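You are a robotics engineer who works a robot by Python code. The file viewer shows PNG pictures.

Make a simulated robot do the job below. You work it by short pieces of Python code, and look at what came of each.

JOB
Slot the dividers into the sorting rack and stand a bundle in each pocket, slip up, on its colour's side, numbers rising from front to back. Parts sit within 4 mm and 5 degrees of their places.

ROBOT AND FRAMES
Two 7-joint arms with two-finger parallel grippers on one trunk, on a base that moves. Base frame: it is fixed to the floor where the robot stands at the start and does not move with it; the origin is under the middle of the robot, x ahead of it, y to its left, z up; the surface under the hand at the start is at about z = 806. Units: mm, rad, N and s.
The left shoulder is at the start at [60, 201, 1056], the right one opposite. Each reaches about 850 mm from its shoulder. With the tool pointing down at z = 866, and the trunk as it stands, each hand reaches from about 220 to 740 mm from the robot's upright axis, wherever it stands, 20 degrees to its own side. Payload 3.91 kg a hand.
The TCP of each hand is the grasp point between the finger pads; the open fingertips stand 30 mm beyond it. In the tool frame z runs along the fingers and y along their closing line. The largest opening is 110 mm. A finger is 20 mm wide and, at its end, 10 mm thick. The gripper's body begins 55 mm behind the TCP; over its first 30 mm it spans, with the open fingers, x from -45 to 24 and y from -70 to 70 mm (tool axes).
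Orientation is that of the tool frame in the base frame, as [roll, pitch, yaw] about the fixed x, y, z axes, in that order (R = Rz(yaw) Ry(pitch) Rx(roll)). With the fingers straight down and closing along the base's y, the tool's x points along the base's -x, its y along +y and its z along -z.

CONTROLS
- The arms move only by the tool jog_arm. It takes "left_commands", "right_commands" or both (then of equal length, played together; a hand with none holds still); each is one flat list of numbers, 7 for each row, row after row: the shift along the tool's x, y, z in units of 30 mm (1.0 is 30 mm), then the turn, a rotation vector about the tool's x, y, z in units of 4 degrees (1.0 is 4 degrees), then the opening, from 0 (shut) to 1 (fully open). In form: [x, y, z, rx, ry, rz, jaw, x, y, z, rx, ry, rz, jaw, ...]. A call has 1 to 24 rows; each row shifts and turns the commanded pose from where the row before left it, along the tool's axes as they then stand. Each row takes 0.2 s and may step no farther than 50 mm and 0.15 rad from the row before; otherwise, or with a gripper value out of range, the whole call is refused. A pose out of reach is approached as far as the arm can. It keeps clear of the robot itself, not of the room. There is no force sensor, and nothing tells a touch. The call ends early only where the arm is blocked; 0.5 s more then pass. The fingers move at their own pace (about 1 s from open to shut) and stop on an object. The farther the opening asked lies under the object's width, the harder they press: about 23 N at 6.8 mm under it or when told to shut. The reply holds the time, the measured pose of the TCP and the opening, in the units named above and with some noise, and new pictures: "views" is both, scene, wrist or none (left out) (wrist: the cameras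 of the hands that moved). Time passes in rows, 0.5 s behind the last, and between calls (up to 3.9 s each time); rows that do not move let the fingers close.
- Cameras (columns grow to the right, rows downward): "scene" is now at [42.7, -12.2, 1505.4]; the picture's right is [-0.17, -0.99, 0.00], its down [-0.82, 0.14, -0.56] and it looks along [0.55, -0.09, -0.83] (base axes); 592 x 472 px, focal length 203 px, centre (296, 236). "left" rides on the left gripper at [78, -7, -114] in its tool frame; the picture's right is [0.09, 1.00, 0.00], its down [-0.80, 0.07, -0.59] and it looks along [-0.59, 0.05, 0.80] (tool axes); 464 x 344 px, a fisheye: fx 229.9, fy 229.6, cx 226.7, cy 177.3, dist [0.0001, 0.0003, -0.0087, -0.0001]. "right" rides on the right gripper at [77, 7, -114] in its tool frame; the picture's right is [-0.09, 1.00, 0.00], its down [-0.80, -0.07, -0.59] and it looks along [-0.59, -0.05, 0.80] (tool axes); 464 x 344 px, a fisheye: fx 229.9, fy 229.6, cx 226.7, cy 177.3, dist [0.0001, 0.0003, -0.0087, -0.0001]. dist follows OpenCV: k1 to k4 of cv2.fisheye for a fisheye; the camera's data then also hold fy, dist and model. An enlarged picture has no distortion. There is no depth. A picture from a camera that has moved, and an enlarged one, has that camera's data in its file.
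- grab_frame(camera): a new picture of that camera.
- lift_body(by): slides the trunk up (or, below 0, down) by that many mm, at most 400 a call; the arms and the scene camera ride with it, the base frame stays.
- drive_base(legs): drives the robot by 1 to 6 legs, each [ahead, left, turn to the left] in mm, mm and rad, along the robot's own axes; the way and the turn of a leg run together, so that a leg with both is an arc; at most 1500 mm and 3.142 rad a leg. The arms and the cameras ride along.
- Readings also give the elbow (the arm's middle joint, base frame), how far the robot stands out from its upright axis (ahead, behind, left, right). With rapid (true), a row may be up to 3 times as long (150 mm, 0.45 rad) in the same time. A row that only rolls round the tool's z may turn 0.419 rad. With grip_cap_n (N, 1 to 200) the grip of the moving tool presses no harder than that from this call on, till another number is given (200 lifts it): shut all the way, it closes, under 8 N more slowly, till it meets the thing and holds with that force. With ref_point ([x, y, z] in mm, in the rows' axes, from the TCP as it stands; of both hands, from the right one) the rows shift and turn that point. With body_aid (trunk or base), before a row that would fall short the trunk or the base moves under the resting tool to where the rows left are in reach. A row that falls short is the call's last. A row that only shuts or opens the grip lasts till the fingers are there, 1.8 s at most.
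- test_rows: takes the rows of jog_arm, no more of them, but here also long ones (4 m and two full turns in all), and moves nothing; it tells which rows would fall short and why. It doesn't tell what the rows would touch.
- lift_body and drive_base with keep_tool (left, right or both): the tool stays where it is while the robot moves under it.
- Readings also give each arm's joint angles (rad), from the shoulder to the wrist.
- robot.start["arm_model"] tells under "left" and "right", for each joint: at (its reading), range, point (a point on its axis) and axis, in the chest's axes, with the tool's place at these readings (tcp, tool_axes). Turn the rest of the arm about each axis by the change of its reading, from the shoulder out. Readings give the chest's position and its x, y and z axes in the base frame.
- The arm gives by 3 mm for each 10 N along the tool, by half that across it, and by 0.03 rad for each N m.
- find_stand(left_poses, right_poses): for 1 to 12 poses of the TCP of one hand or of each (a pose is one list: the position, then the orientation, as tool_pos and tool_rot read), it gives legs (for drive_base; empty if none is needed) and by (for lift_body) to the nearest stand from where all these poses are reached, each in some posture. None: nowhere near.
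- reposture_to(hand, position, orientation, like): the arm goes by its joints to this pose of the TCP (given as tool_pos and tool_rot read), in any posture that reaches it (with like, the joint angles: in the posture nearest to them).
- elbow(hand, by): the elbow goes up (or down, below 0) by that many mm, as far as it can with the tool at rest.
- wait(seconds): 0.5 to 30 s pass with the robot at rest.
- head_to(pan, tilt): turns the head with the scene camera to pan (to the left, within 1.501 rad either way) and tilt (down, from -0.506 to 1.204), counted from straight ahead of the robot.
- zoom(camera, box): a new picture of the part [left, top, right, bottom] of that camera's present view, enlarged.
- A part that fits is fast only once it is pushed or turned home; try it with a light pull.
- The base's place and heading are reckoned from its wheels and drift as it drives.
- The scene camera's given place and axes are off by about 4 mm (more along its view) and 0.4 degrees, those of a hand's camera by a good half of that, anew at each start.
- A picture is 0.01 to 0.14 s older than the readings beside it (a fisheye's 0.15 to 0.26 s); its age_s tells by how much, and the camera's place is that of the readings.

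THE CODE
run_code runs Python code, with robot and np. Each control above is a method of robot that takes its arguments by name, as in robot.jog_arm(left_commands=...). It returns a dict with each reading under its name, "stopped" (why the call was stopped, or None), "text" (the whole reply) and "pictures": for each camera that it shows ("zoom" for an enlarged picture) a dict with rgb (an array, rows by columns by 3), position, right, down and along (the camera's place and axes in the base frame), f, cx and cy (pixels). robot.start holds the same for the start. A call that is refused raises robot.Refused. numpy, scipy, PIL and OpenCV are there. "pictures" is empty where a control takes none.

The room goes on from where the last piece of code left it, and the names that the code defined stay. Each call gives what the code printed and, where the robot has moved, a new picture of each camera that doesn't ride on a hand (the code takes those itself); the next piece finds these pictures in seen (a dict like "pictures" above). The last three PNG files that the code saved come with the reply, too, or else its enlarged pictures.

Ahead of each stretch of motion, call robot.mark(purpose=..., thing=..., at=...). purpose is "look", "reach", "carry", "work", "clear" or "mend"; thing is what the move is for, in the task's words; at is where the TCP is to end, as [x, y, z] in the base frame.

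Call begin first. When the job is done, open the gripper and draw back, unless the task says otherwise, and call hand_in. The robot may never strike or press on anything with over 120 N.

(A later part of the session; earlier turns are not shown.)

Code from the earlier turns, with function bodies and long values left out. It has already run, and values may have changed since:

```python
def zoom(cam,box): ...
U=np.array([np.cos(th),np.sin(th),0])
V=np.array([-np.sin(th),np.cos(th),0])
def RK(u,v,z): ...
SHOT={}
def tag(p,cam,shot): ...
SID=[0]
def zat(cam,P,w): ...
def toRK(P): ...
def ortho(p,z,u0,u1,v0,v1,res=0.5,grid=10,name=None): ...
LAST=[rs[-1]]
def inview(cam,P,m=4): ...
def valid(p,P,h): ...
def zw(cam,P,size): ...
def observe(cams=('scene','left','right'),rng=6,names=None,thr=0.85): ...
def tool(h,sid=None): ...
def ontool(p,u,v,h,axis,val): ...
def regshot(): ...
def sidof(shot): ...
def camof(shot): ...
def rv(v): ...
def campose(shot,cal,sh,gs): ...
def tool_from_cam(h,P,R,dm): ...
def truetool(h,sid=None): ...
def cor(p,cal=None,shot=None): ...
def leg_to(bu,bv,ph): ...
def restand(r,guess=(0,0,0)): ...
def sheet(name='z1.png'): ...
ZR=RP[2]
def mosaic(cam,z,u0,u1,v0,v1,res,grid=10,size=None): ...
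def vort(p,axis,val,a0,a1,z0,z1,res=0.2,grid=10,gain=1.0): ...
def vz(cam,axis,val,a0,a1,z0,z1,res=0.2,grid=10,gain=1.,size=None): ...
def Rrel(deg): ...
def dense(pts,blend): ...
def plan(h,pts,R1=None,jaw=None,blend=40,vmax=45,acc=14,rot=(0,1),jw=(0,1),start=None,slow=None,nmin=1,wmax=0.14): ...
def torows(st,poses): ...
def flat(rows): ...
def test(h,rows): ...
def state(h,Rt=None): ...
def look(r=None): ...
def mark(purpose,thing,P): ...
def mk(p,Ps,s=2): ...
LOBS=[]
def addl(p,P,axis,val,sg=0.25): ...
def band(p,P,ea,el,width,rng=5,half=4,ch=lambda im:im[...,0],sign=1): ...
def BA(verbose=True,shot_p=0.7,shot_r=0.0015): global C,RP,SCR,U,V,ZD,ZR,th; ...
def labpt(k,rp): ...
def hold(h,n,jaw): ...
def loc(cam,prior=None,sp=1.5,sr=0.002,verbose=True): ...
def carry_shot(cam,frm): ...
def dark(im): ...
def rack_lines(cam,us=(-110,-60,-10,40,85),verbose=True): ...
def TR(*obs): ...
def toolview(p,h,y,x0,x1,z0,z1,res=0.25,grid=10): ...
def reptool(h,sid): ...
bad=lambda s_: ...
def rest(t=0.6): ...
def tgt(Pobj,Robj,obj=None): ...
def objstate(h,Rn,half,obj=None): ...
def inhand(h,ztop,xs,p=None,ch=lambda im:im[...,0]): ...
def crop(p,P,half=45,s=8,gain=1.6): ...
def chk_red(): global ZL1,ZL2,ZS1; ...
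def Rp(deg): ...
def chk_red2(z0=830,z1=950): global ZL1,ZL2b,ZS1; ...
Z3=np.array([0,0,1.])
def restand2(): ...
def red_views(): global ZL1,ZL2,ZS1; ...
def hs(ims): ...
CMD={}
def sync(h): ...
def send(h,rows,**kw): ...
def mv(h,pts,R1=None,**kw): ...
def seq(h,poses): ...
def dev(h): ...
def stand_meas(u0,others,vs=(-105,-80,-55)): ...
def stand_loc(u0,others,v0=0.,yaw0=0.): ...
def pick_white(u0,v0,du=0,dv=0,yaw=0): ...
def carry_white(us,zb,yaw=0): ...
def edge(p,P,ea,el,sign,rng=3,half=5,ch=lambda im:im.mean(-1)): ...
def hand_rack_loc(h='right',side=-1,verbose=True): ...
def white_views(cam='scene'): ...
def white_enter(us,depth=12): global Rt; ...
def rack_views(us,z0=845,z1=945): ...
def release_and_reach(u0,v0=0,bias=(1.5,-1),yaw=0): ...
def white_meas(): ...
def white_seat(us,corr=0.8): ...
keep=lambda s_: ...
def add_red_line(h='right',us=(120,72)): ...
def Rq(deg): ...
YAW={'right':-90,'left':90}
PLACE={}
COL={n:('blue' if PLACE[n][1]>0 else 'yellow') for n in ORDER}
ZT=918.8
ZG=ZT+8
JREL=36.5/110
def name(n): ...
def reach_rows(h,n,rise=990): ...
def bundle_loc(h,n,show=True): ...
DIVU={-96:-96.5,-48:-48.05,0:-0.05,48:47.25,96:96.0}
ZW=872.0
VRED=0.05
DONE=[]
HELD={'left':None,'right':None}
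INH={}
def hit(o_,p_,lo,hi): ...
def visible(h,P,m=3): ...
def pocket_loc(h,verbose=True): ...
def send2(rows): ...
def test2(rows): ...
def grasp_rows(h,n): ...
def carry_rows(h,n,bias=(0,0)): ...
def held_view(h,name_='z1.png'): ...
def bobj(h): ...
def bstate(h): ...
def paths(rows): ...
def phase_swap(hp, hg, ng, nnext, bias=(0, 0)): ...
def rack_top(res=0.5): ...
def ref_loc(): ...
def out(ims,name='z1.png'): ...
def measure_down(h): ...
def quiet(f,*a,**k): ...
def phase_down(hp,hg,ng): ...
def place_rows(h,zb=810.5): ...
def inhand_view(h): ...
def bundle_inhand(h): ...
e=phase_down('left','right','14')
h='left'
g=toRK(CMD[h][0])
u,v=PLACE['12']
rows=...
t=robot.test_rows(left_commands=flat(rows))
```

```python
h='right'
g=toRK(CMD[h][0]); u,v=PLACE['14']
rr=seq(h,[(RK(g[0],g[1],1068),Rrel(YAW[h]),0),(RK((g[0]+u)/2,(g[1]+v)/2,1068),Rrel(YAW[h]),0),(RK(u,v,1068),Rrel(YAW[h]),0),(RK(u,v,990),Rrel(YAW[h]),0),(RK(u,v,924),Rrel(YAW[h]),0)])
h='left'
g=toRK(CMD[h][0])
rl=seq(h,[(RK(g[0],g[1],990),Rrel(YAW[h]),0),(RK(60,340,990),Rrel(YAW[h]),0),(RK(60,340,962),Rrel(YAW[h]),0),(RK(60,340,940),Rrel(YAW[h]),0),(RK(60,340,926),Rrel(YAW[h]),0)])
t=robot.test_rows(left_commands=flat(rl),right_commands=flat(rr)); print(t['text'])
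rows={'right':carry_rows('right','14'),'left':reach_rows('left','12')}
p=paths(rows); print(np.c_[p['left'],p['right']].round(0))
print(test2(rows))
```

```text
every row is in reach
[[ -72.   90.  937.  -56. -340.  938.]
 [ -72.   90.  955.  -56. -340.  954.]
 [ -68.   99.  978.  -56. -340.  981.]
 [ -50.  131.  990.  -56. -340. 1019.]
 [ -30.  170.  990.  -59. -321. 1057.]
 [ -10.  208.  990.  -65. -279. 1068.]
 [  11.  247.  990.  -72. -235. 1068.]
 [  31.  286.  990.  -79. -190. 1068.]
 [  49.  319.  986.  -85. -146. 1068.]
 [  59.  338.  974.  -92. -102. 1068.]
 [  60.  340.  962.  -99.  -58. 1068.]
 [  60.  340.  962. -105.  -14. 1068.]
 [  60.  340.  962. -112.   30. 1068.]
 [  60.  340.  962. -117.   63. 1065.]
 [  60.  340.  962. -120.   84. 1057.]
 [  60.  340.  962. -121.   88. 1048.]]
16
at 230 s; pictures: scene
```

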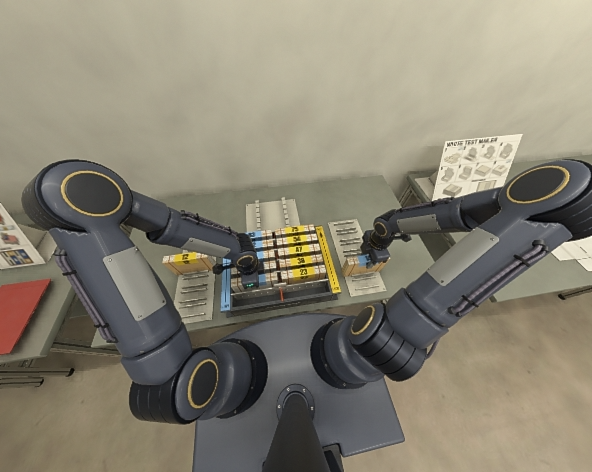

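```python
phase_swap('left','right','14','12')
```

```text
openings 36.5 29.7
rows {'right': 16, 'left': 11} least gap in v 252
loc right75 0 8 shot [-3.79 -1.7  -2.52  0.01 -0.01  0.01] rms 0.29 max 0.6
  lines u 7 v 1
right t=236.5 true [-120.91   88.55 1047.86] rot err(u,v,z deg) [-0.27 -0.21  0.2 ] read [-122.71   91.55 1046.6 ] open 29.7 q [-0.401, 0.822, 0.735, 1.901, -0.801, 1.1, 0.042] chest z 1146.3
  true-cmd [-0.31  0.35 -0.14] [-0.27 -0.21  0.2 ]
  in hand x 1.1 top z 9.2 open 29.7 
  bundle 14 bottom err [  0.05  -1.34 120.35] top err [-0.37 -0.8 ] rot [-0.27 -0.21  0.2 ]
left 12 [(75, np.float64(-0.7), np.float64(28.1), 13.7), (66, np.float64(1.0), np.float64(27.3), 7.4), (50, np.float64(1.1), np.float64(27.4), 8.3), (30, np.float64(0.2), np.float64(29.4), 18.9), (15, np.float64(0.3), np.float64(29.4), 17.6), (81, np.float64(-0.0), 18.5), (40, np.float64(0.0), 11.4), (-40, np.float64(0.0), 7.4)]
left t=236.5 true [ 61.95 339.36 960.56] rot err(u,v,z deg) [-0.01  0.24  0.13] read [ 59.99 338.1  961.1 ] open 45.5 q [0.487, 0.63, 0.297, 1.709, -0.702, 0.862, -1.36] chest z 1146.3
  true-cmd [ 1.95 -0.64 -1.44] [-0.01  0.24  0.13]
at 236 s; pictures: scene, z1.png
```

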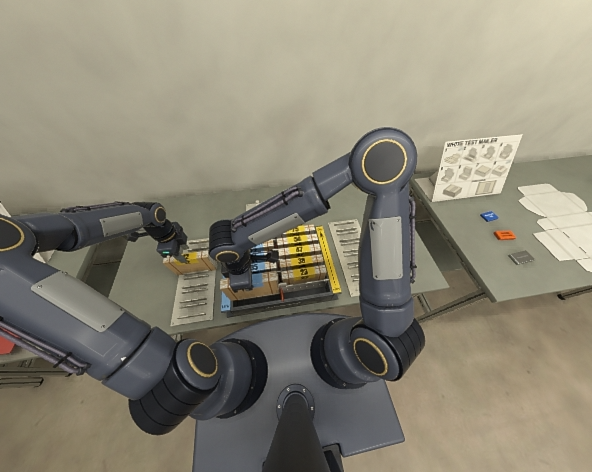

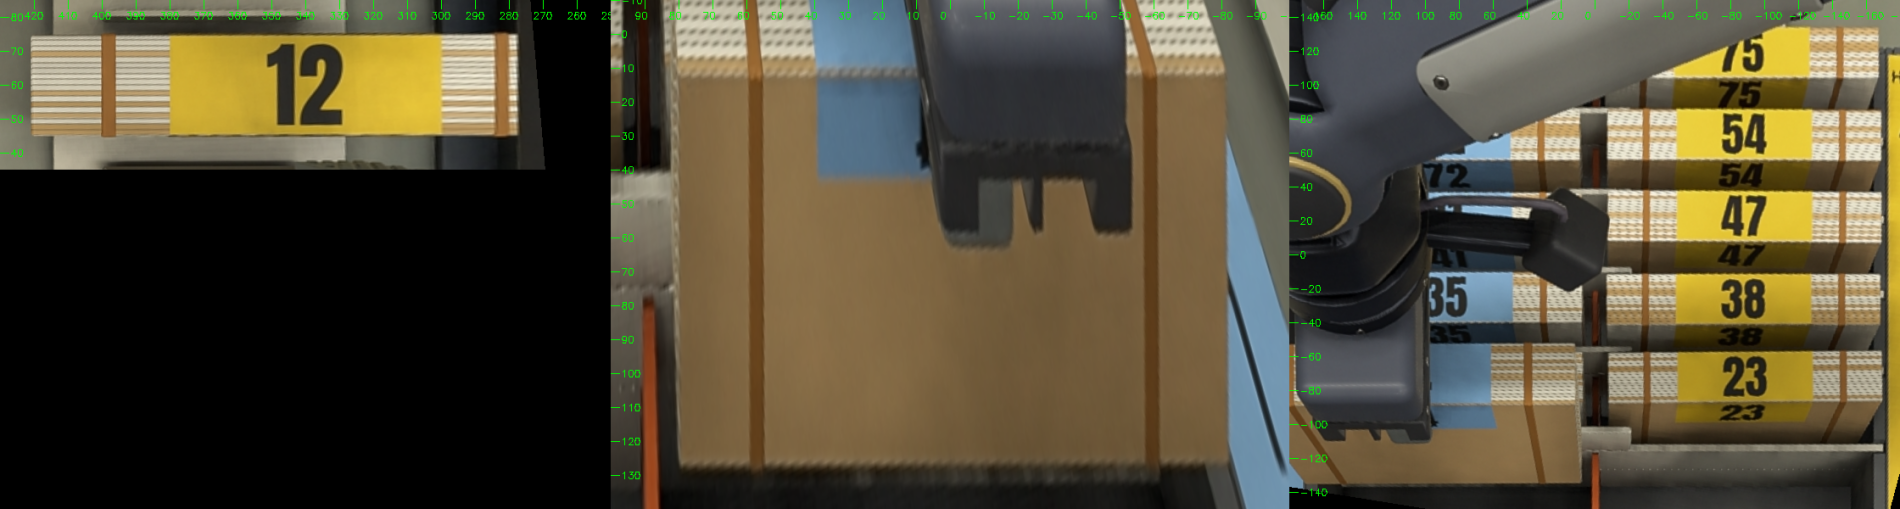

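```python
e=phase_down('right','left','12'); print(e)
```

```text
loc right76 0 4 shot [-2.05 -1.83 -1.98  0.   -0.   -0.  ] rms 0.06 max 0.1
  lines u 3 v 1
  true-cmd [-0.76 -1.62  2.9 ] [ 0.07  0.27 -0.3 ]
  in hand x 1.1 top z 9.2 open 29.7 
  bundle 14 bottom err [-2.16 -2.66  9.11] top err [-1.61 -2.81] rot [ 0.07  0.27 -0.3 ]
loc right77 0 5 shot [-2.64 -1.27 -0.58  0.   -0.   -0.01] rms 0.19 max 0.3
  lines u 2 v 3
right t=240.5 true [-120.89   91.23  927.08] rot err(u,v,z deg) [-0.13  0.13 -0.25] read [-121.55   92.83  925.8 ] open 29.7 q [-0.447, 1.066, 0.525, 1.95, -1.061, 0.829, 0.211] chest z 1145.6
  true-cmd [-1.32  0.99  4.67] [-0.13  0.13 -0.25]
  in hand x 1.1 top z 9.0 open 29.7 
  bundle 14 bottom err [-0.68  1.64 -0.19] top err [-0.42  1.9 ] rot [-0.13  0.13 -0.25]
[-0.68  1.64 -0.19]
at 241 s; pictures: scene, z1.png
```

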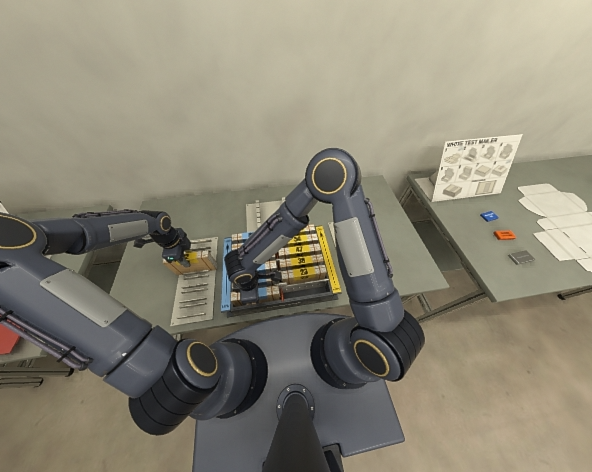

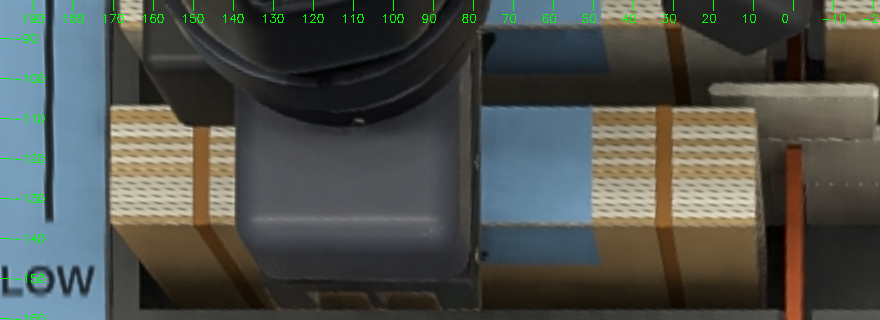

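```python
def park_rows(h,rise=1000):
    g=toRK(CMD[h][0]); s=1 if h=='left' else -1
    return mv(h,[RK(g[0],g[1],rise),RK(-60,s*360,1040)],Rrel(YAW[h]),jaw=1.0,blend=[(36,60)],slow=[(0,28,18)],jw=(0.25,0.8),rot=(.2,.8))
rows={'left':carry_rows('left','12'),'right':park_rows('right')}
p=paths(rows); print(np.c_[p['left'],p['right']].round(0), [round(r_[6],2) for r_ in rows['right']])
print(test2(rows))
gap=(p['left'][:,1]-p['right'][:,1]).min(); print(gap)
if gap>230: phase_swap('right','left','12',None)
```

```text
[[  60.  340.  938. -120.   90.  935.]
 [  60.  340.  954. -120.   90.  953.]
 [  60.  340.  979. -119.   87.  979.]
 [  60.  340. 1015. -115.   57. 1001.]
 [  54.  325. 1054. -110.   14. 1007.]
 [  38.  287. 1068. -104.  -28. 1011.]
 [  21.  247. 1068.  -98.  -71. 1014.]
 [   4.  206. 1068.  -93. -114. 1018.]
 [ -13.  166. 1068.  -87. -157. 1022.]
 [ -30.  125. 1068.  -81. -200. 1026.]
 [ -48.   85. 1068.  -75. -243. 1030.]
 [ -65.   45. 1068.  -70. -286. 1033.]
 [ -82.    4. 1068.  -65. -324. 1037.]
 [ -98.  -35. 1068.  -62. -348. 1039.]
 [-111.  -66. 1065.  -60. -360. 1040.]
 [-119.  -84. 1057.  -60. -360. 1040.]
 [-121.  -88. 1048.  -60. -360. 1040.]] [0.0, 0.0, 0.0, 0.0, 0.03, 0.19, 0.34, 0.49, 0.64, 0.8, 0.95, 1.0, 1.0, 1.0, 1.0]
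17
249.7598655871117
openings 29.6 36.6
rows {'left': 17, 'right': 15} least gap in v 250
loc left78 0 3 shot [-0.34 -0.18  0.2  -0.   -0.01  0.02] rms 2.43 max 4.0
  lines u 3 v 0
left t=246.5 true [-126.5   -86.55 1049.57] rot err(u,v,z deg) [ 0.02 -0.18 -0.49] read [-126.45  -88.48 1048.1 ] open 29.6 q [-0.552, 0.75, 0.55, 1.902, -0.66, 1.012, -0.082] chest z 1145.9
  true-cmd [-5.9   1.65  1.57] [ 0.02 -0.18 -0.49]
  in hand x 0.3 top z 9.0 open 29.6 
  bundle 12 bottom err [ -5.42   2.03 122.24] top err [-5.77  2.  ] rot [ 0.02 -0.18 -0.49]
at 246 s; pictures: scene, z1.png
```

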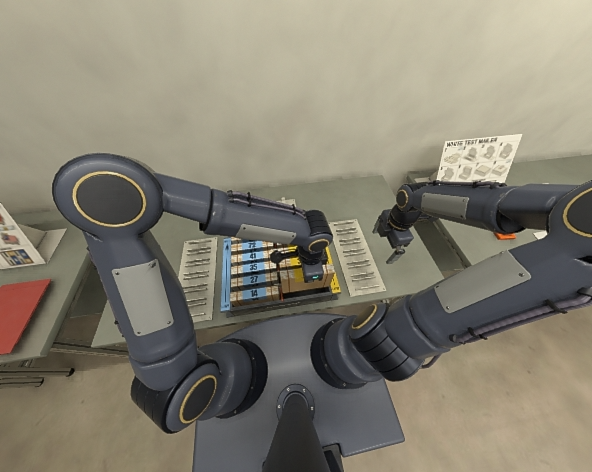

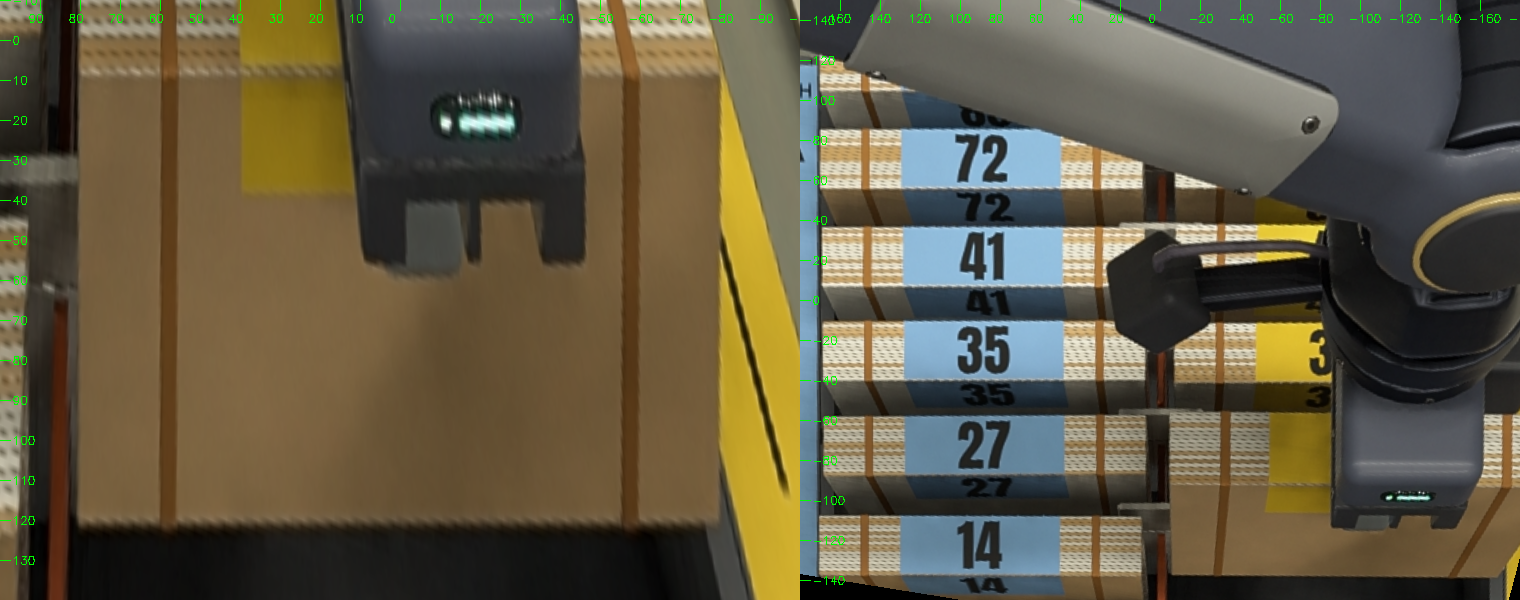

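```python
pw=robot.grab_frame(camera='left')['pictures']['left']
from PIL import Image
Image.fromarray(pw['rgb']).resize((1392,1032),Image.LANCZOS).save('w.png')
```

```text
at 246 s; pictures: w.png
```

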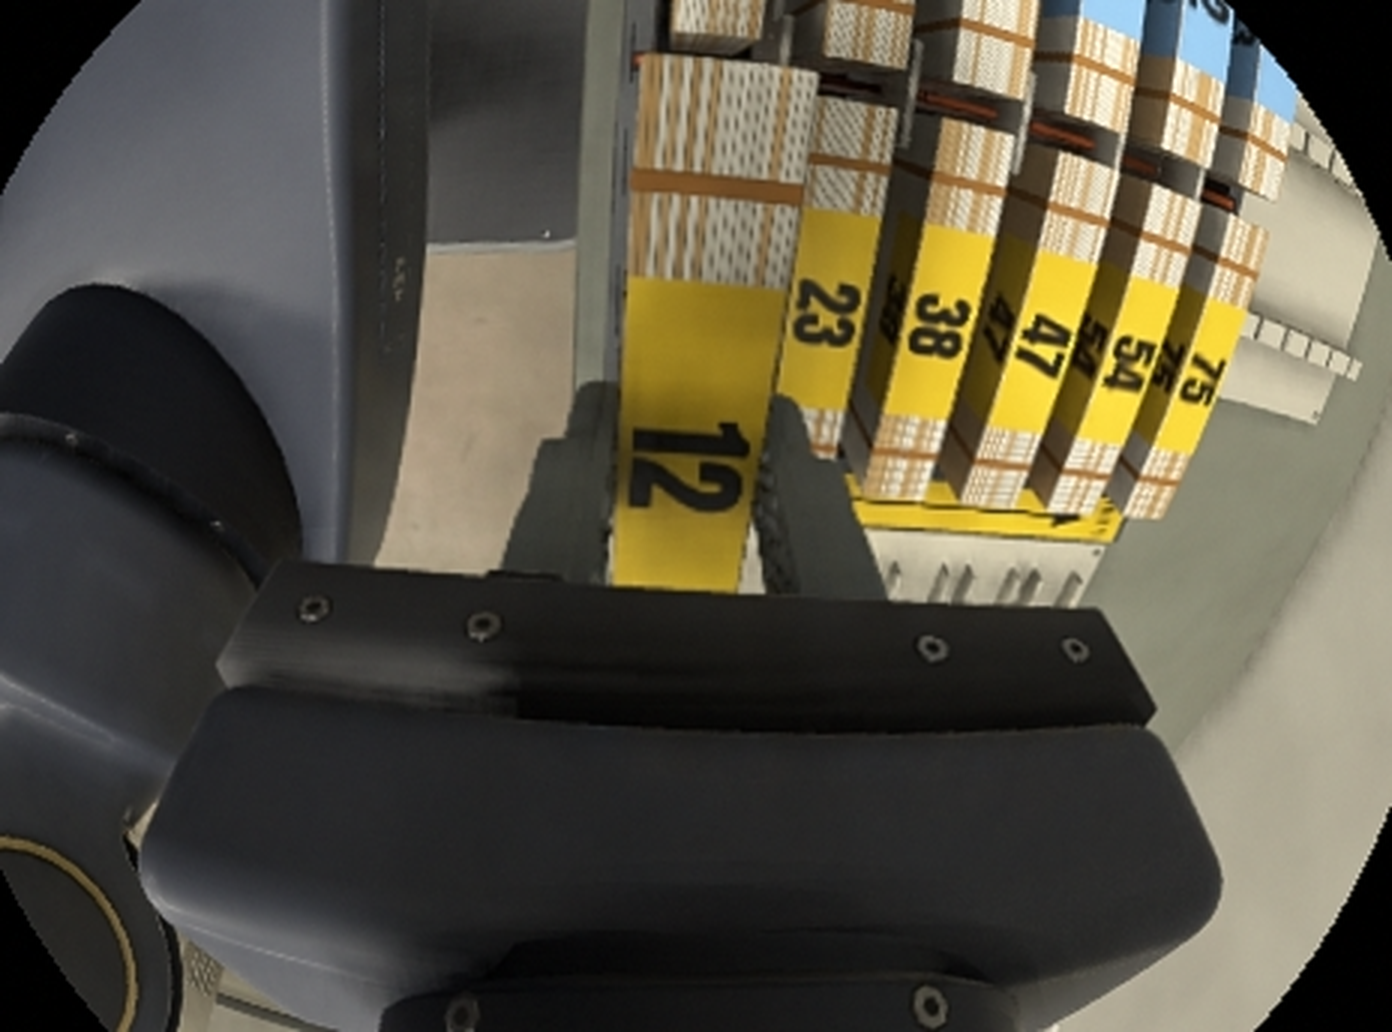

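```python
pw=tag(zoom('left',[140,0,400,200]),'left',SID[0])
SHOT['left'+str(SID[0])]=np.zeros(6)
out([ortho(pw,ZT,-150,60,-180,60,0.3,10)])
```

```text
at 246 s; pictures: z1.png
```

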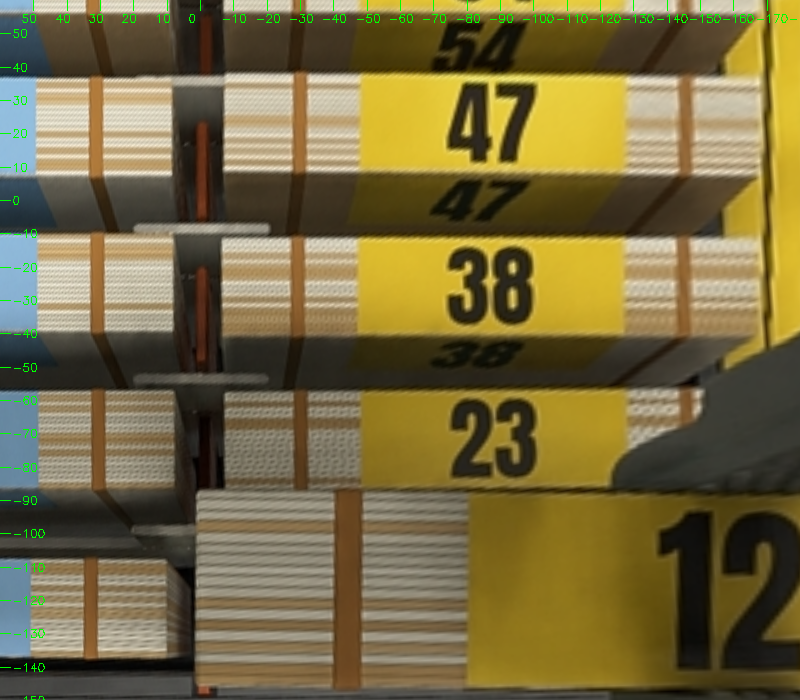

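```python
def slipch(n): return (lambda im:im[...,2]-im[...,0]) if COL[n]=='blue' else (lambda im:im[...,0]-im[...,2])
def top_meas(n,z=917.8):
    u,v=PLACE[n]; P0=RK(u,v,z); p=zat('scene',P0,zw('scene',P0,200)); us=[]
    for dv in (-32,32):
        c_,w_,g_=band(p,RK(u,v+dv,z),U,V,30,rng=4,half=4,ch=lambda im:im.max(-1)); us.append((c_,w_,g_))
    vs=[]
    for dv,sg in ((-40,1),(40,-1)):
        c_,g_=edge(p,RK(u,v+dv,z),V,U,sg,4,half=9,ch=slipch(n)); vs.append((c_,g_))
    return np.array(us),np.array(vs)
ref_loc()
TOP={}
for n in ('14','27','35','41'):
    us,vs=top_meas(n); print(n,us.round(1).tolist(),vs.round(1).tolist()); TOP[n]=(PLACE[n][0]+us[:,0].mean(),PLACE[n][1]+vs[:,0].mean())
TOP['23']=(-71.7,-88.5)
print(TOP)
def top_loc(h,verbose=True):
    s_=h+str(SID[0]); pics=[tag(zoom(h,b_),h,SID[0]) for b_ in ([190,0,330,130],[140,0,400,200],[0,0,464,200])]
    def pic(P,m):
        for p in pics:
            if valid(p,P,m): return p
    SHOT[s_]=np.zeros(6)
    for it in range(2):
        LOBS[:]=[l for l in LOBS if l[0]!=s_]; rng=3.5 if it==0 else 1.5; info=[]
        for n,(u,v) in TOP.items():
            s=np.sign(v)
            for dv in (-70,-48,-32):
                for du,sg in ((14.7,-1),(-14.7,1)):
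                    P=RK(u+du,v+s*dv,ZT); p=pic(P,7)
                    if p is None or not(visible(h,P+U*4) and visible(h,P-U*4)): continue
                    c_,g_=edge(p,P,U,V,sg,rng,half=4,ch=lambda im:im.max(-1))
                    if g_>3: addl(p,P+U*c_,'u',u+du,0.5); info.append((n,'u',dv,du,round(float(c_),1)))
            for dv,sg,ch in ((-81,1,lambda im:im.mean(-1)),(-40,1,slipch(n))):
                P=RK(u,v+s*dv,ZT); p=pic(P,10)
                if p is None or not(visible(h,P+V*4+U*8) and visible(h,P-V*4-U*8)): continue
                c_,g_=edge(p,P,V*s,U,sg,rng,half=8,ch=ch)
                if g_>2: addl(p,P+V*s*c_,'v',v+s*dv,0.35); info.append((n,'v',dv,round(float(c_),1)))
        loc(h,sp=3,sr=0.0012,verbose=verbose and it==1)
    print(info); return pics
pics=top_loc('left'); state('left',Rrel(90)); dev('left'); INH['left']=bundle_inhand('left'); bstate('left')
out([ortho(pics[1],ZT,-150,60,-180,60,0.3,10)])
```

```text
14 [[-1.6, 29.4, 7.4], [-1.5, 29.7, 8.0]] [[2.2, 6.1], [2.1, 6.2]]
27 [[0.5, 29.3, 6.2], [0.2, 29.3, 8.1]] [[-0.1, 5.7], [-0.1, 5.4]]
35 [[-0.3, 29.6, 9.7], [-0.4, 29.7, 10.8]] [[0.4, 6.4], [0.3, 6.3]]
41 [[-1.3, 29.8, 11.0], [-1.3, 29.8, 10.3]] [[0.8, 6.4], [0.7, 6.9]]
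{'14': (np.float64(-122.13035000944267), np.float64(90.34651407456546)), '27': (np.float64(-71.8891761217809), np.float64(88.11252777786305)), '35': (np.float64(-24.57333022667257), np.float64(88.5261214367445)), '41': (np.float64(22.42138468995905), np.float64(88.92914114671645)), '23': (-71.7, -88.5)}
loc left78 0 0 shot [0. 0. 0. 0. 0. 0.] 
[]
left t=246.5 true [-126.13  -86.55 1049.83] rot err(u,v,z deg) [ 0.02 -0.18 -0.46] read [-126.45  -88.48 1048.1 ] open 29.6 q [-0.552, 0.75, 0.55, 1.902, -0.66, 1.012, -0.082] chest z 1145.9
  true-cmd [-5.53  1.65  1.83] [ 0.02 -0.18 -0.46]
  in hand x 0.3 top z 9.1 open 29.6 
  bundle 12 bottom err [ -5.05   2.04 122.48] top err [-5.4  2. ] rot [ 0.02 -0.18 -0.46]
at 246 s; pictures: z1.png
```

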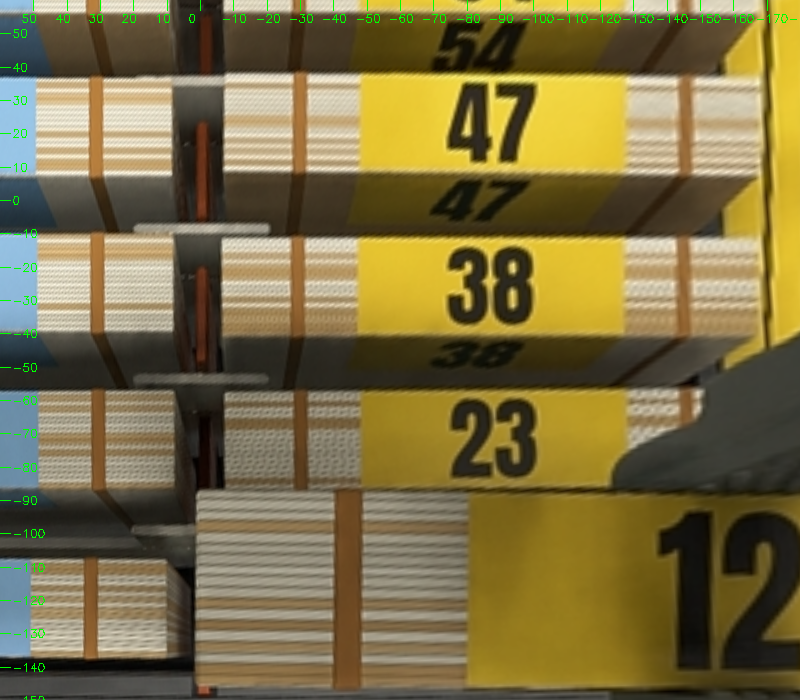

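```python
def top_loc(h,verbose=True):
    s_=h+str(SID[0]); pics=[tag(zoom(h,b_),h,SID[0]) for b_ in ([190,0,330,130],[140,0,400,200],[0,0,464,200])]
    def pic(P,m):
        for p in pics:
            if valid(p,P,m): return p
    SHOT[s_]=np.zeros(6); up=Z3*6
    for it in range(2):
        LOBS[:]=[l for l in LOBS if l[0]!=s_]; rng=3.5 if it==0 else 1.5; info=[]
        for n,(u,v) in TOP.items():
            s=np.sign(v)
            for dv in (-70,-48,-32):
                for du,sg in ((14.7,-1),(-14.7,1)):
                    P=RK(u+du,v+s*dv,ZT); p=pic(P,7)
                    if p is None or not(visible(h,P+U*4+up) and visible(h,P-U*4+up)): continue
                    c_,g_=edge(p,P,U,V,sg,rng,half=4,ch=lambda im:im.max(-1))
                    if g_>3: addl(p,P+U*c_,'u',u+du,0.5); info.append((n,'u',dv,du,round(float(c_),1)))
            for dv,sg,ch in ((-81,1,lambda im:im.mean(-1)),(-40,1,slipch(n))):
                P=RK(u,v+s*dv,ZT); p=pic(P,10)
                if p is None or not(visible(h,P+V*4+U*8+up) and visible(h,P-V*4-U*8+up)): continue
                c_,g_=edge(p,P,V*s,U,sg,rng,half=8,ch=ch)
                if g_>2: addl(p,P+V*s*c_,'v',v+s*dv,0.35); info.append((n,'v',dv,round(float(c_),1)))
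        loc(h,sp=3,sr=0.0012,verbose=verbose and it==1)
    print(info); return pics
pics=top_loc('left'); state('left',Rrel(90)); dev('left'); INH['left']=bundle_inhand('left'); bstate('left')
```

```text
loc left78 0 36 shot [ 0.02  0.55  0.2  -0.    0.02 -0.  ] rms 0.62 max 2.5
[('14', 'u', -70, 14.7, -0.2), ('14', 'u', -70, -14.7, -0.5), ('14', 'u', -48, 14.7, -0.1), ('14', 'u', -48, -14.7, -0.3), ('14', 'u', -32, 14.7, -0.0), ('14', 'u', -32, -14.7, -0.2), ('14', 'v', -40, 0.1), ('27', 'u', -70, 14.7, 0.2), ('27', 'u', -70, -14.7, 0.6), ('27', 'u', -48, 14.7, 0.2), ('27', 'u', -48, -14.7, 0.3), ('27', 'u', -32, 14.7, 0.1), ('27', 'u', -32, -14.7, 0.4), ('27', 'v', -81, 0.3), ('27', 'v', -40, 0.0), ('35', 'u', -70, 14.7, -1.3), ('35', 'u', -70, -14.7, 0.3), ('35', 'u', -48, 14.7, 0.0), ('35', 'u', -48, -14.7, 0.2), ('35', 'u', -32, 14.7, 0.1), ('35', 'u', -32, -14.7, -0.0), ('35', 'v', -81, 0.1), ('35', 'v', -40, -0.1), ('41', 'u', -70, 14.7, -0.0), ('41', 'u', -70, -14.7, -0.0), ('41', 'u', -48, 14.7, -0.2), ('41', 'u', -48, -14.7, -0.0), ('41', 'u', -32, 14.7, 0.0), ('41', 'u', -32, -14.7, -0.2), ('41', 'v', -81, 0.1), ('41', 'v', -40, -0.1), ('23', 'u', -70, 14.7, -0.4), ('23', 'u', -48, 14.7, -0.2), ('23', 'u', -32, 14.7, -0.1), ('23', 'v', -81, 0.2), ('23', 'v', -40, 0.2)]
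left t=246.5 true [-126.02  -87.11 1050.01] rot err(u,v,z deg) [ 0.01 -0.19 -0.45] read [-126.45  -88.48 1048.1 ] open 29.6 q [-0.552, 0.75, 0.55, 1.902, -0.66, 1.012, -0.082] chest z 1145.9
  true-cmd [-5.42  1.09  2.01] [ 0.01 -0.19 -0.45]
  in hand x 0.3 top z 9.0 open 29.6 
  bundle 12 bottom err [ -4.91   1.47 122.67] top err [-5.29  1.44] rot [ 0.01 -0.19 -0.45]
at 246 s; pictures: 2691_zoom.png, 2692_zoom.png, 2693_zoom.png
```

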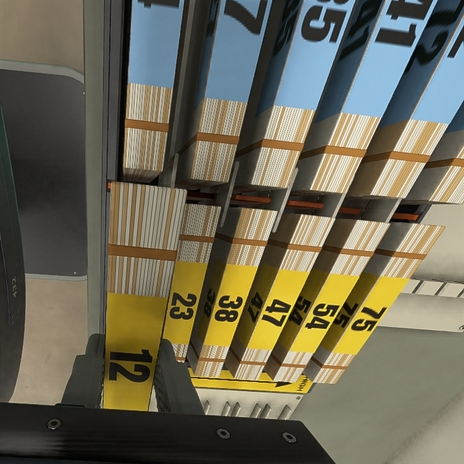

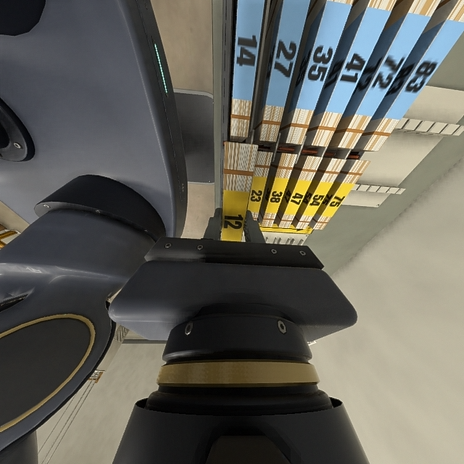

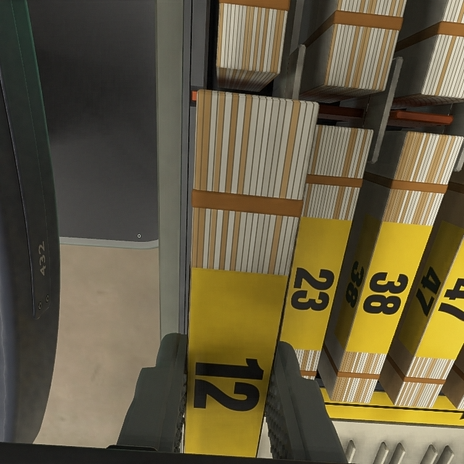

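```python
hp='left'
rows={hp:place_rows(hp)}; mark('carry',name('12'),RK(*PLACE['12'],ZG))
print(paths(rows)[hp].round(1))
test2(rows); send2(rows); rest(0.5)
pics=top_loc(hp); state(hp,Rrel(90)); dev(hp); INH[hp]=bundle_inhand(hp); e=bstate(hp)
ref_loc(); u,v=PLACE['12']; out([mosaic('scene',ZT+6,u-40,u+40,v-110,v+110,0.25,10,size=250)[0],ortho(pics[2],ZT,-150,0,-100,60,0.3,10)])
```

```text
[[-123.3  -87.5 1045.6]
 [-121.5  -87.8 1040.4]
 [-120.5  -87.9 1030.9]
 [-120.5  -87.9 1014.7]
 [-120.5  -87.9  993.3]
 [-120.5  -87.9  971.6]
 [-120.5  -87.9  952.4]
 [-120.5  -87.9  939.7]
 [-120.5  -87.9  933.5]]
loc left79 0 30 shot [ 0.8   1.1  -0.67 -0.01  0.01  0.  ] rms 0.47 max 1.2
[('14', 'u', -70, 14.7, -0.4), ('14', 'u', -70, -14.7, -0.6), ('14', 'u', -48, 14.7, -0.3), ('14', 'u', -48, -14.7, -0.4), ('14', 'v', -81, 0.1), ('27', 'u', -70, 14.7, -0.1), ('27', 'u', -70, -14.7, 0.4), ('27', 'u', -48, 14.7, -0.0), ('27', 'u', -48, -14.7, 0.2), ('27', 'v', -81, 0.1), ('27', 'v', -40, 0.0), ('35', 'u', -70, 14.7, -0.3), ('35', 'u', -70, -14.7, 0.1), ('35', 'u', -48, 14.7, -0.2), ('35', 'u', -48, -14.7, 0.0), ('35', 'u', -32, 14.7, 0.2), ('35', 'v', -81, 0.1), ('35', 'v', -40, 0.0), ('41', 'u', -70, 14.7, -0.1), ('41', 'u', -70, -14.7, -0.2), ('41', 'u', -48, -14.7, -0.1), ('41', 'v', -81, 0.1), ('23', 'u', -70, 14.7, -0.7), ('23', 'u', -70, -14.7, -0.5), ('23', 'u', -48, 14.7, -0.5), ('23', 'u', -48, -14.7, -0.3), ('23', 'u', -32, 14.7, -0.3), ('23', 'u', -32, -14.7, 0.0), ('23', 'v', -81, 0.3), ('23', 'v', -40, 0.2)]
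left t=249.2 true [-119.39  -88.52  932.06] rot err(u,v,z deg) [ 0.15 -0.21  0.08] read [-120.39  -90.07  931.3 ] open 29.6 q [-0.588, 1.009, 0.37, 1.941, -0.895, 0.73, 0.079] chest z 1146.0
  true-cmd [ 1.11 -0.58 -1.48] [ 0.15 -0.21  0.08]
  in hand x 0.3 top z 9.1 open 29.6 
  bundle 12 bottom err [1.76 0.32 4.62] top err [1.34 0.02] rot [ 0.15 -0.21  0.08]
at 249 s; pictures: scene, z1.png
```

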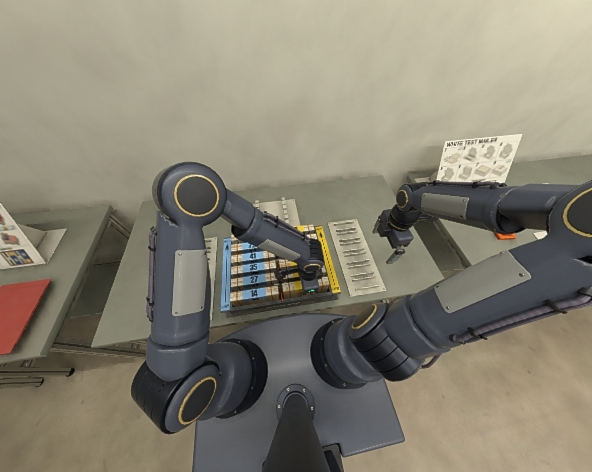

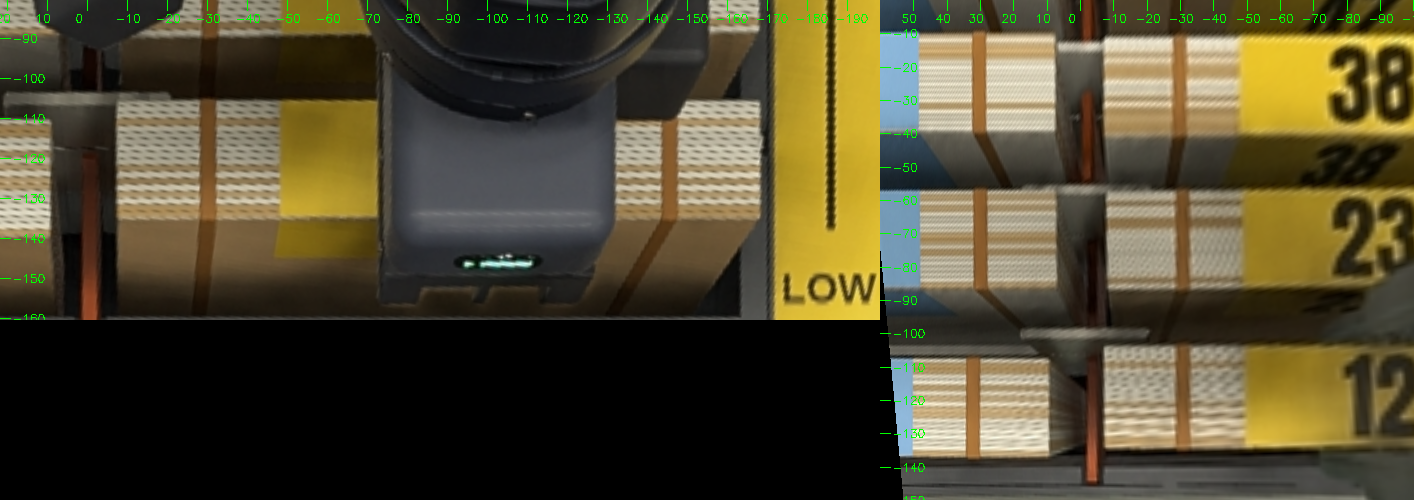

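```python
P,R=CMD[hp]; d=-(U*1.3+V*0.25); dz=e[2]+2.2
send2({hp:seq(hp,[(P+d*.8-Z3*dz*.35,R,0),(P+d-Z3*dz*.75,R,0),(P+d-Z3*dz,R,0)])}); rest(0.5)
import io,contextlib
with contextlib.redirect_stdout(io.StringIO()): pics=top_loc(hp)
state(hp,Rrel(90)); dev(hp); INH[hp]=bundle_inhand(hp); e=bstate(hp)
ref_loc(); u,v=PLACE['12']; out([mosaic('scene',ZT-1,-165,-60,-190,190,0.25,10,size=420)[0],ortho(pics[2],ZT,-150,0,-100,60,0.3,10)])
```

```text
left t=250.6 true [-118.59  -87.86  927.85] rot err(u,v,z deg) [-0.18 -0.13  0.1 ] read [-120.24  -89.69  927.2 ] open 29.6 q [-0.586, 1.018, 0.361, 1.944, -0.906, 0.714, 0.082] chest z 1146.0
  true-cmd [3.21 0.34 1.14] [-0.18 -0.13  0.1 ]
  in hand x 0.3 top z 9.2 open 29.6 
  bundle 12 bottom err [2.4  0.28 0.38] top err [2.13 0.63] rot [-0.18 -0.13  0.1 ]
at 251 s; pictures: scene, z1.png
```

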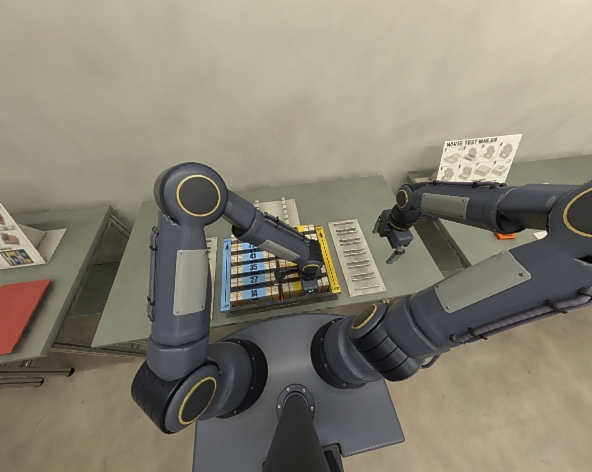

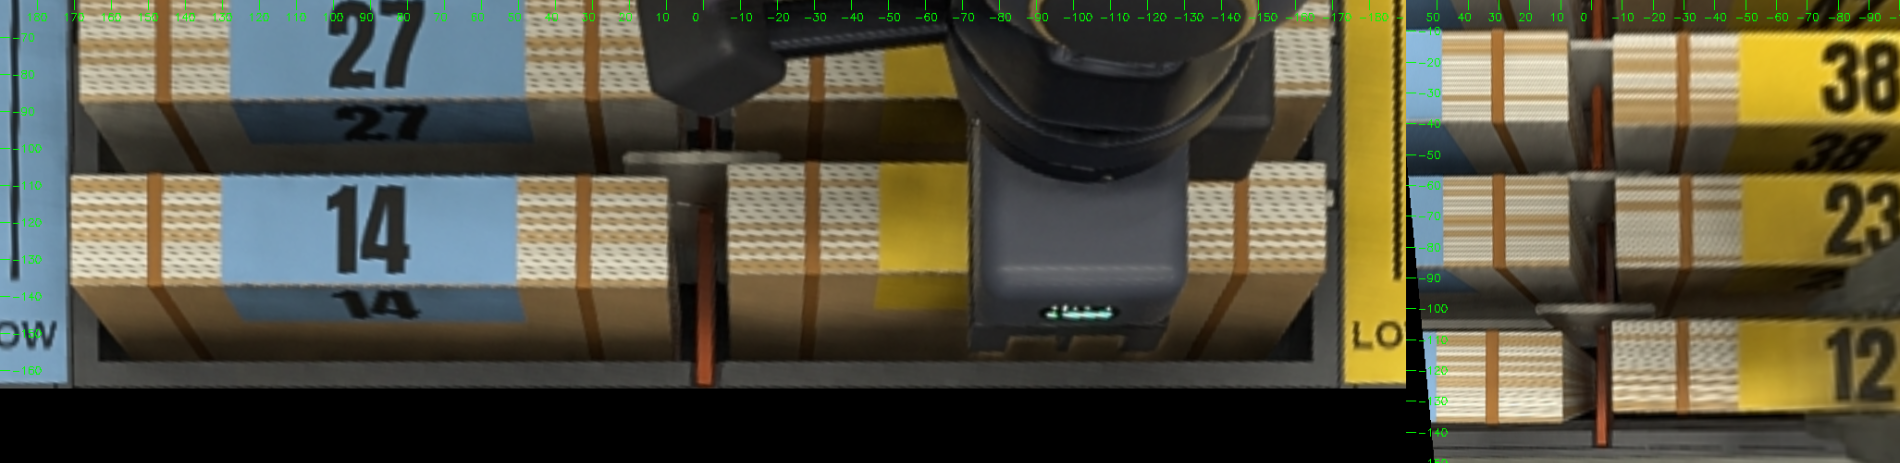

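```python
for z in (917.8,918.8):
  for n,dvs in (('12',(30,45,70)),('14',(-70,-45,-30,30,45,70))):
    u,v=PLACE[n]; P0=RK(u,v+np.mean(dvs),z); p=zat('scene',P0,zw('scene',P0,200))
    print(z,n,[tuple(np.round(band(p,RK(u,v+dv,z),U,V,29.6,rng=4,half=3,ch=lambda im:im.max(-1))[:2],1).tolist()) for dv in dvs])
print(DIVU,ZW,ZR,VRED)
# front wall and first divider seen by the left hand camera
p=pics[0]
for v in (-5,5,): pass
out([ortho(pics[2],ZR,-160,-80,-30,100,0.15,5), mosaic('scene',ZR,-160,-80,-200,-150,0.15,5,size=120)[0],mosaic('scene',ZR,-160,-80,150,200,0.15,5,size=120)[0]])
```

```text
917.8 12 [(2.0, 29.3), (1.6, 29.9), (1.5, 29.8)]
917.8 14 [(-0.9, 27.4), (-0.8, 27.5), (-1.6, 29.3), (-1.5, 29.6), (-0.5, 27.5), (-0.4, 27.5)]
918.8 12 [(1.7, 29.3), (1.3, 29.7), (1.2, 29.6)]
918.8 14 [(-1.2, 27.5), (-1.2, 27.5), (-2.0, 29.3), (-1.8, 29.4), (-0.9, 27.4), (-0.8, 27.4)]
{-96: -96.5, -48: -48.05, 0: -0.05, 48: 47.25, 96: 96.0} 872.0 873.3275666771127 0.05
at 251 s; pictures: z1.png
```

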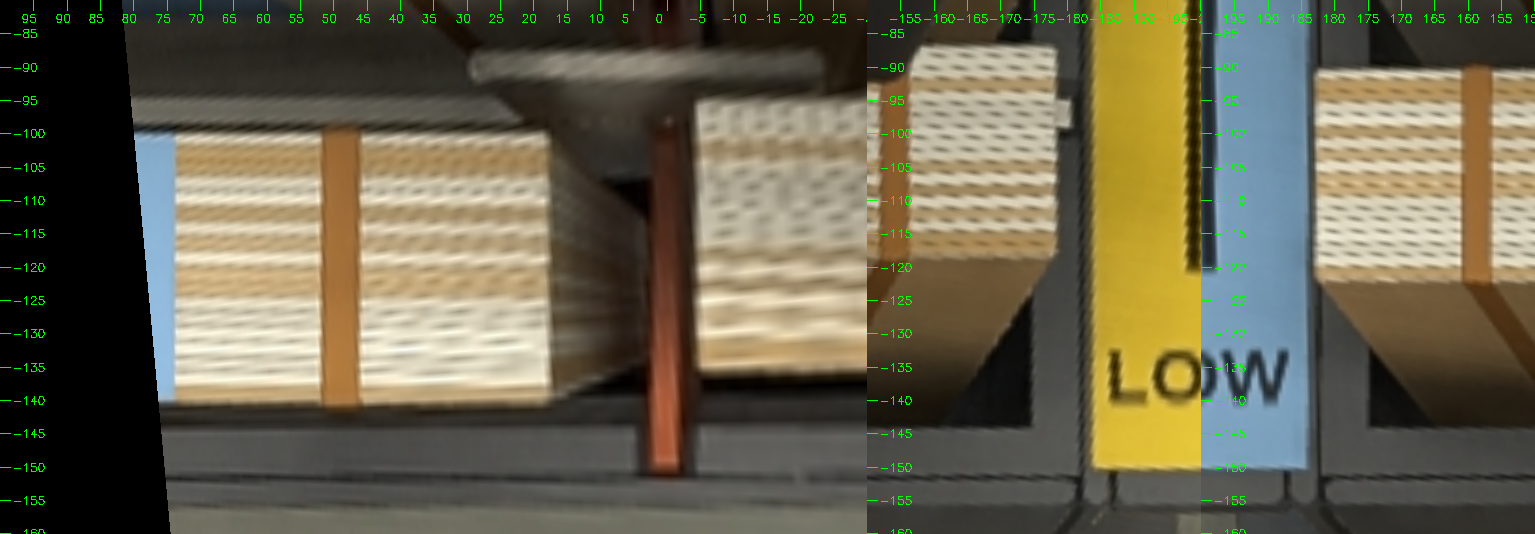

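```python
rows={'left':hold('left',1,JREL)}
mark('clear',name('12'),RK(-60,360,1040)); r=send2(rows); DONE.append('12'); HELD['left']=None
print(r['left_opening']); assert r['left_opening']>34
rows={'left':park_rows('left')}; print(paths(rows)['left'].round(0),[round(r_[6],2) for r_ in rows['left']])
test2(rows); send2(rows); rest(0.5)
ref_loc(); out([mosaic('scene',ZT-1,-165,165,-225,225,0.35,20,size=520)[0]])
```

```text
36.8
[[-122.  -88.  940.]
 [-122.  -88.  957.]
 [-121.  -84.  982.]
 [-117.  -52. 1001.]
 [-111.  -10. 1007.]
 [-105.   33. 1011.]
 [ -99.   75. 1015.]
 [ -93.  118. 1018.]
 [ -88.  160. 1022.]
 [ -82.  202. 1026.]
 [ -76.  245. 1030.]
 [ -70.  287. 1034.]
 [ -65.  324. 1037.]
 [ -62.  348. 1039.]
 [ -60.  360. 1040.]] [0.33, 0.33, 0.33, 0.33, 0.35, 0.46, 0.56, 0.66, 0.76, 0.86, 0.97, 1.0, 1.0, 1.0, 1.0]
at 256 s; pictures: scene, z1.png
```

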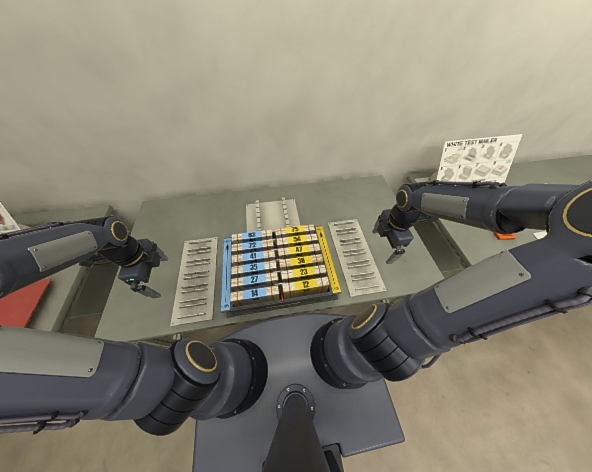

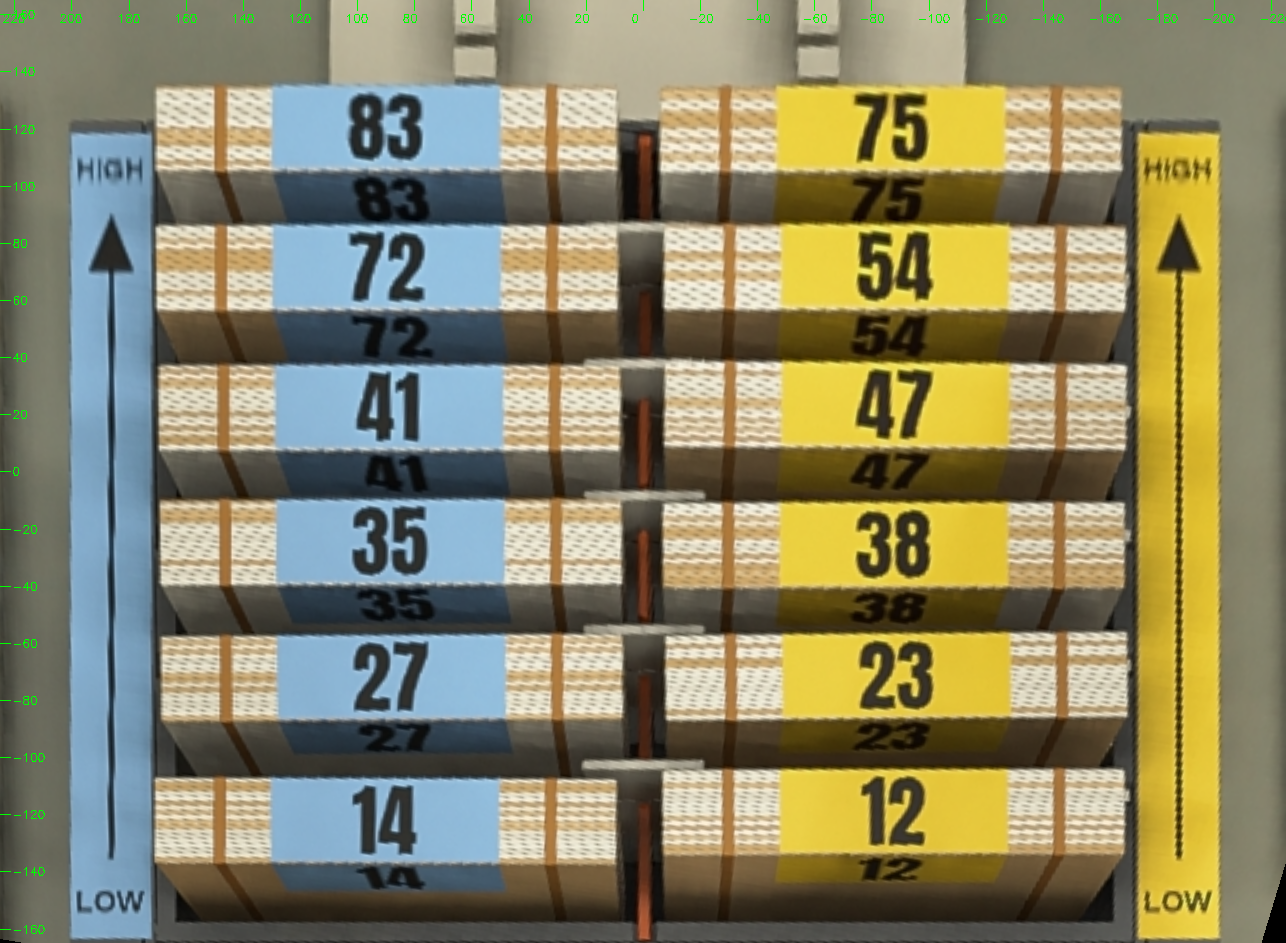

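```python
for n in ('14','27','35','41','72','83','12','23','38','47','54','75'):
    us,vs=top_meas(n,918.0); du=us[:,0].mean(); dv=vs[:,0].mean()
    print(n,COL[n],'du %.1f dv %.1f dist %.1f yaw %.1f  widths'%(du,dv,np.hypot(du,dv),np.degrees((us[0,0]-us[1,0])/64)),us[:,1].round(1),'slip',round(80+vs[1,0]-vs[0,0],1))
z=robot.zoom(camera='scene',box=[150,170,410,350])
print(z['text'][:300])
Image.fromarray(z['pictures']['zoom']['rgb']).resize((1184,int(1184*z['pictures']['zoom']['rgb'].shape[0]/z['pictures']['zoom']['rgb'].shape[1])),Image.LANCZOS).save('fin.png')
```

```text
14 blue du -1.6 dv 2.1 dist 2.7 yaw -0.2  widths [29.4 29.6] slip 79.9
27 blue du 0.3 dv -0.1 dist 0.3 yaw 0.3  widths [29.4 29.4] slip 80.0
35 blue du -0.5 dv 0.3 dist 0.6 yaw 0.1  widths [29.7 29.7] slip 79.9
41 blue du -1.4 dv 0.7 dist 1.6 yaw -0.1  widths [29.9 29.8] slip 79.8
72 blue du -0.4 dv 1.6 dist 1.6 yaw -0.0  widths [29.7 29.7] slip 79.9
83 blue du 0.0 dv 1.8 dist 1.8 yaw 0.0  widths [29.6 29.7] slip 79.9
12 yellow du 1.6 dv 0.5 dist 1.7 yaw 0.1  widths [29.4 29.4] slip 79.7
23 yellow du 0.7 dv -0.4 dist 0.8 yaw 0.4  widths [29.6 29.6] slip 79.7
38 yellow du -1.5 dv 0.5 dist 1.6 yaw 0.1  widths [29.5 29.8] slip 79.8
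47 yellow du -0.5 dv -0.0 dist 0.5 yaw -0.4  widths [29.7 29.8] slip 79.7
54 yellow du -0.3 dv 0.1 dist 0.3 yaw -0.2  widths [29.8 29.8] slip 79.8
75 yellow du -0.4 dv 1.5 dist 1.6 yaw -0.0  widths [29.7 29.9] slip 79.7
2.28 times; it has an f, cx and cy of its own
at 256 s; pictures: fin.png
```

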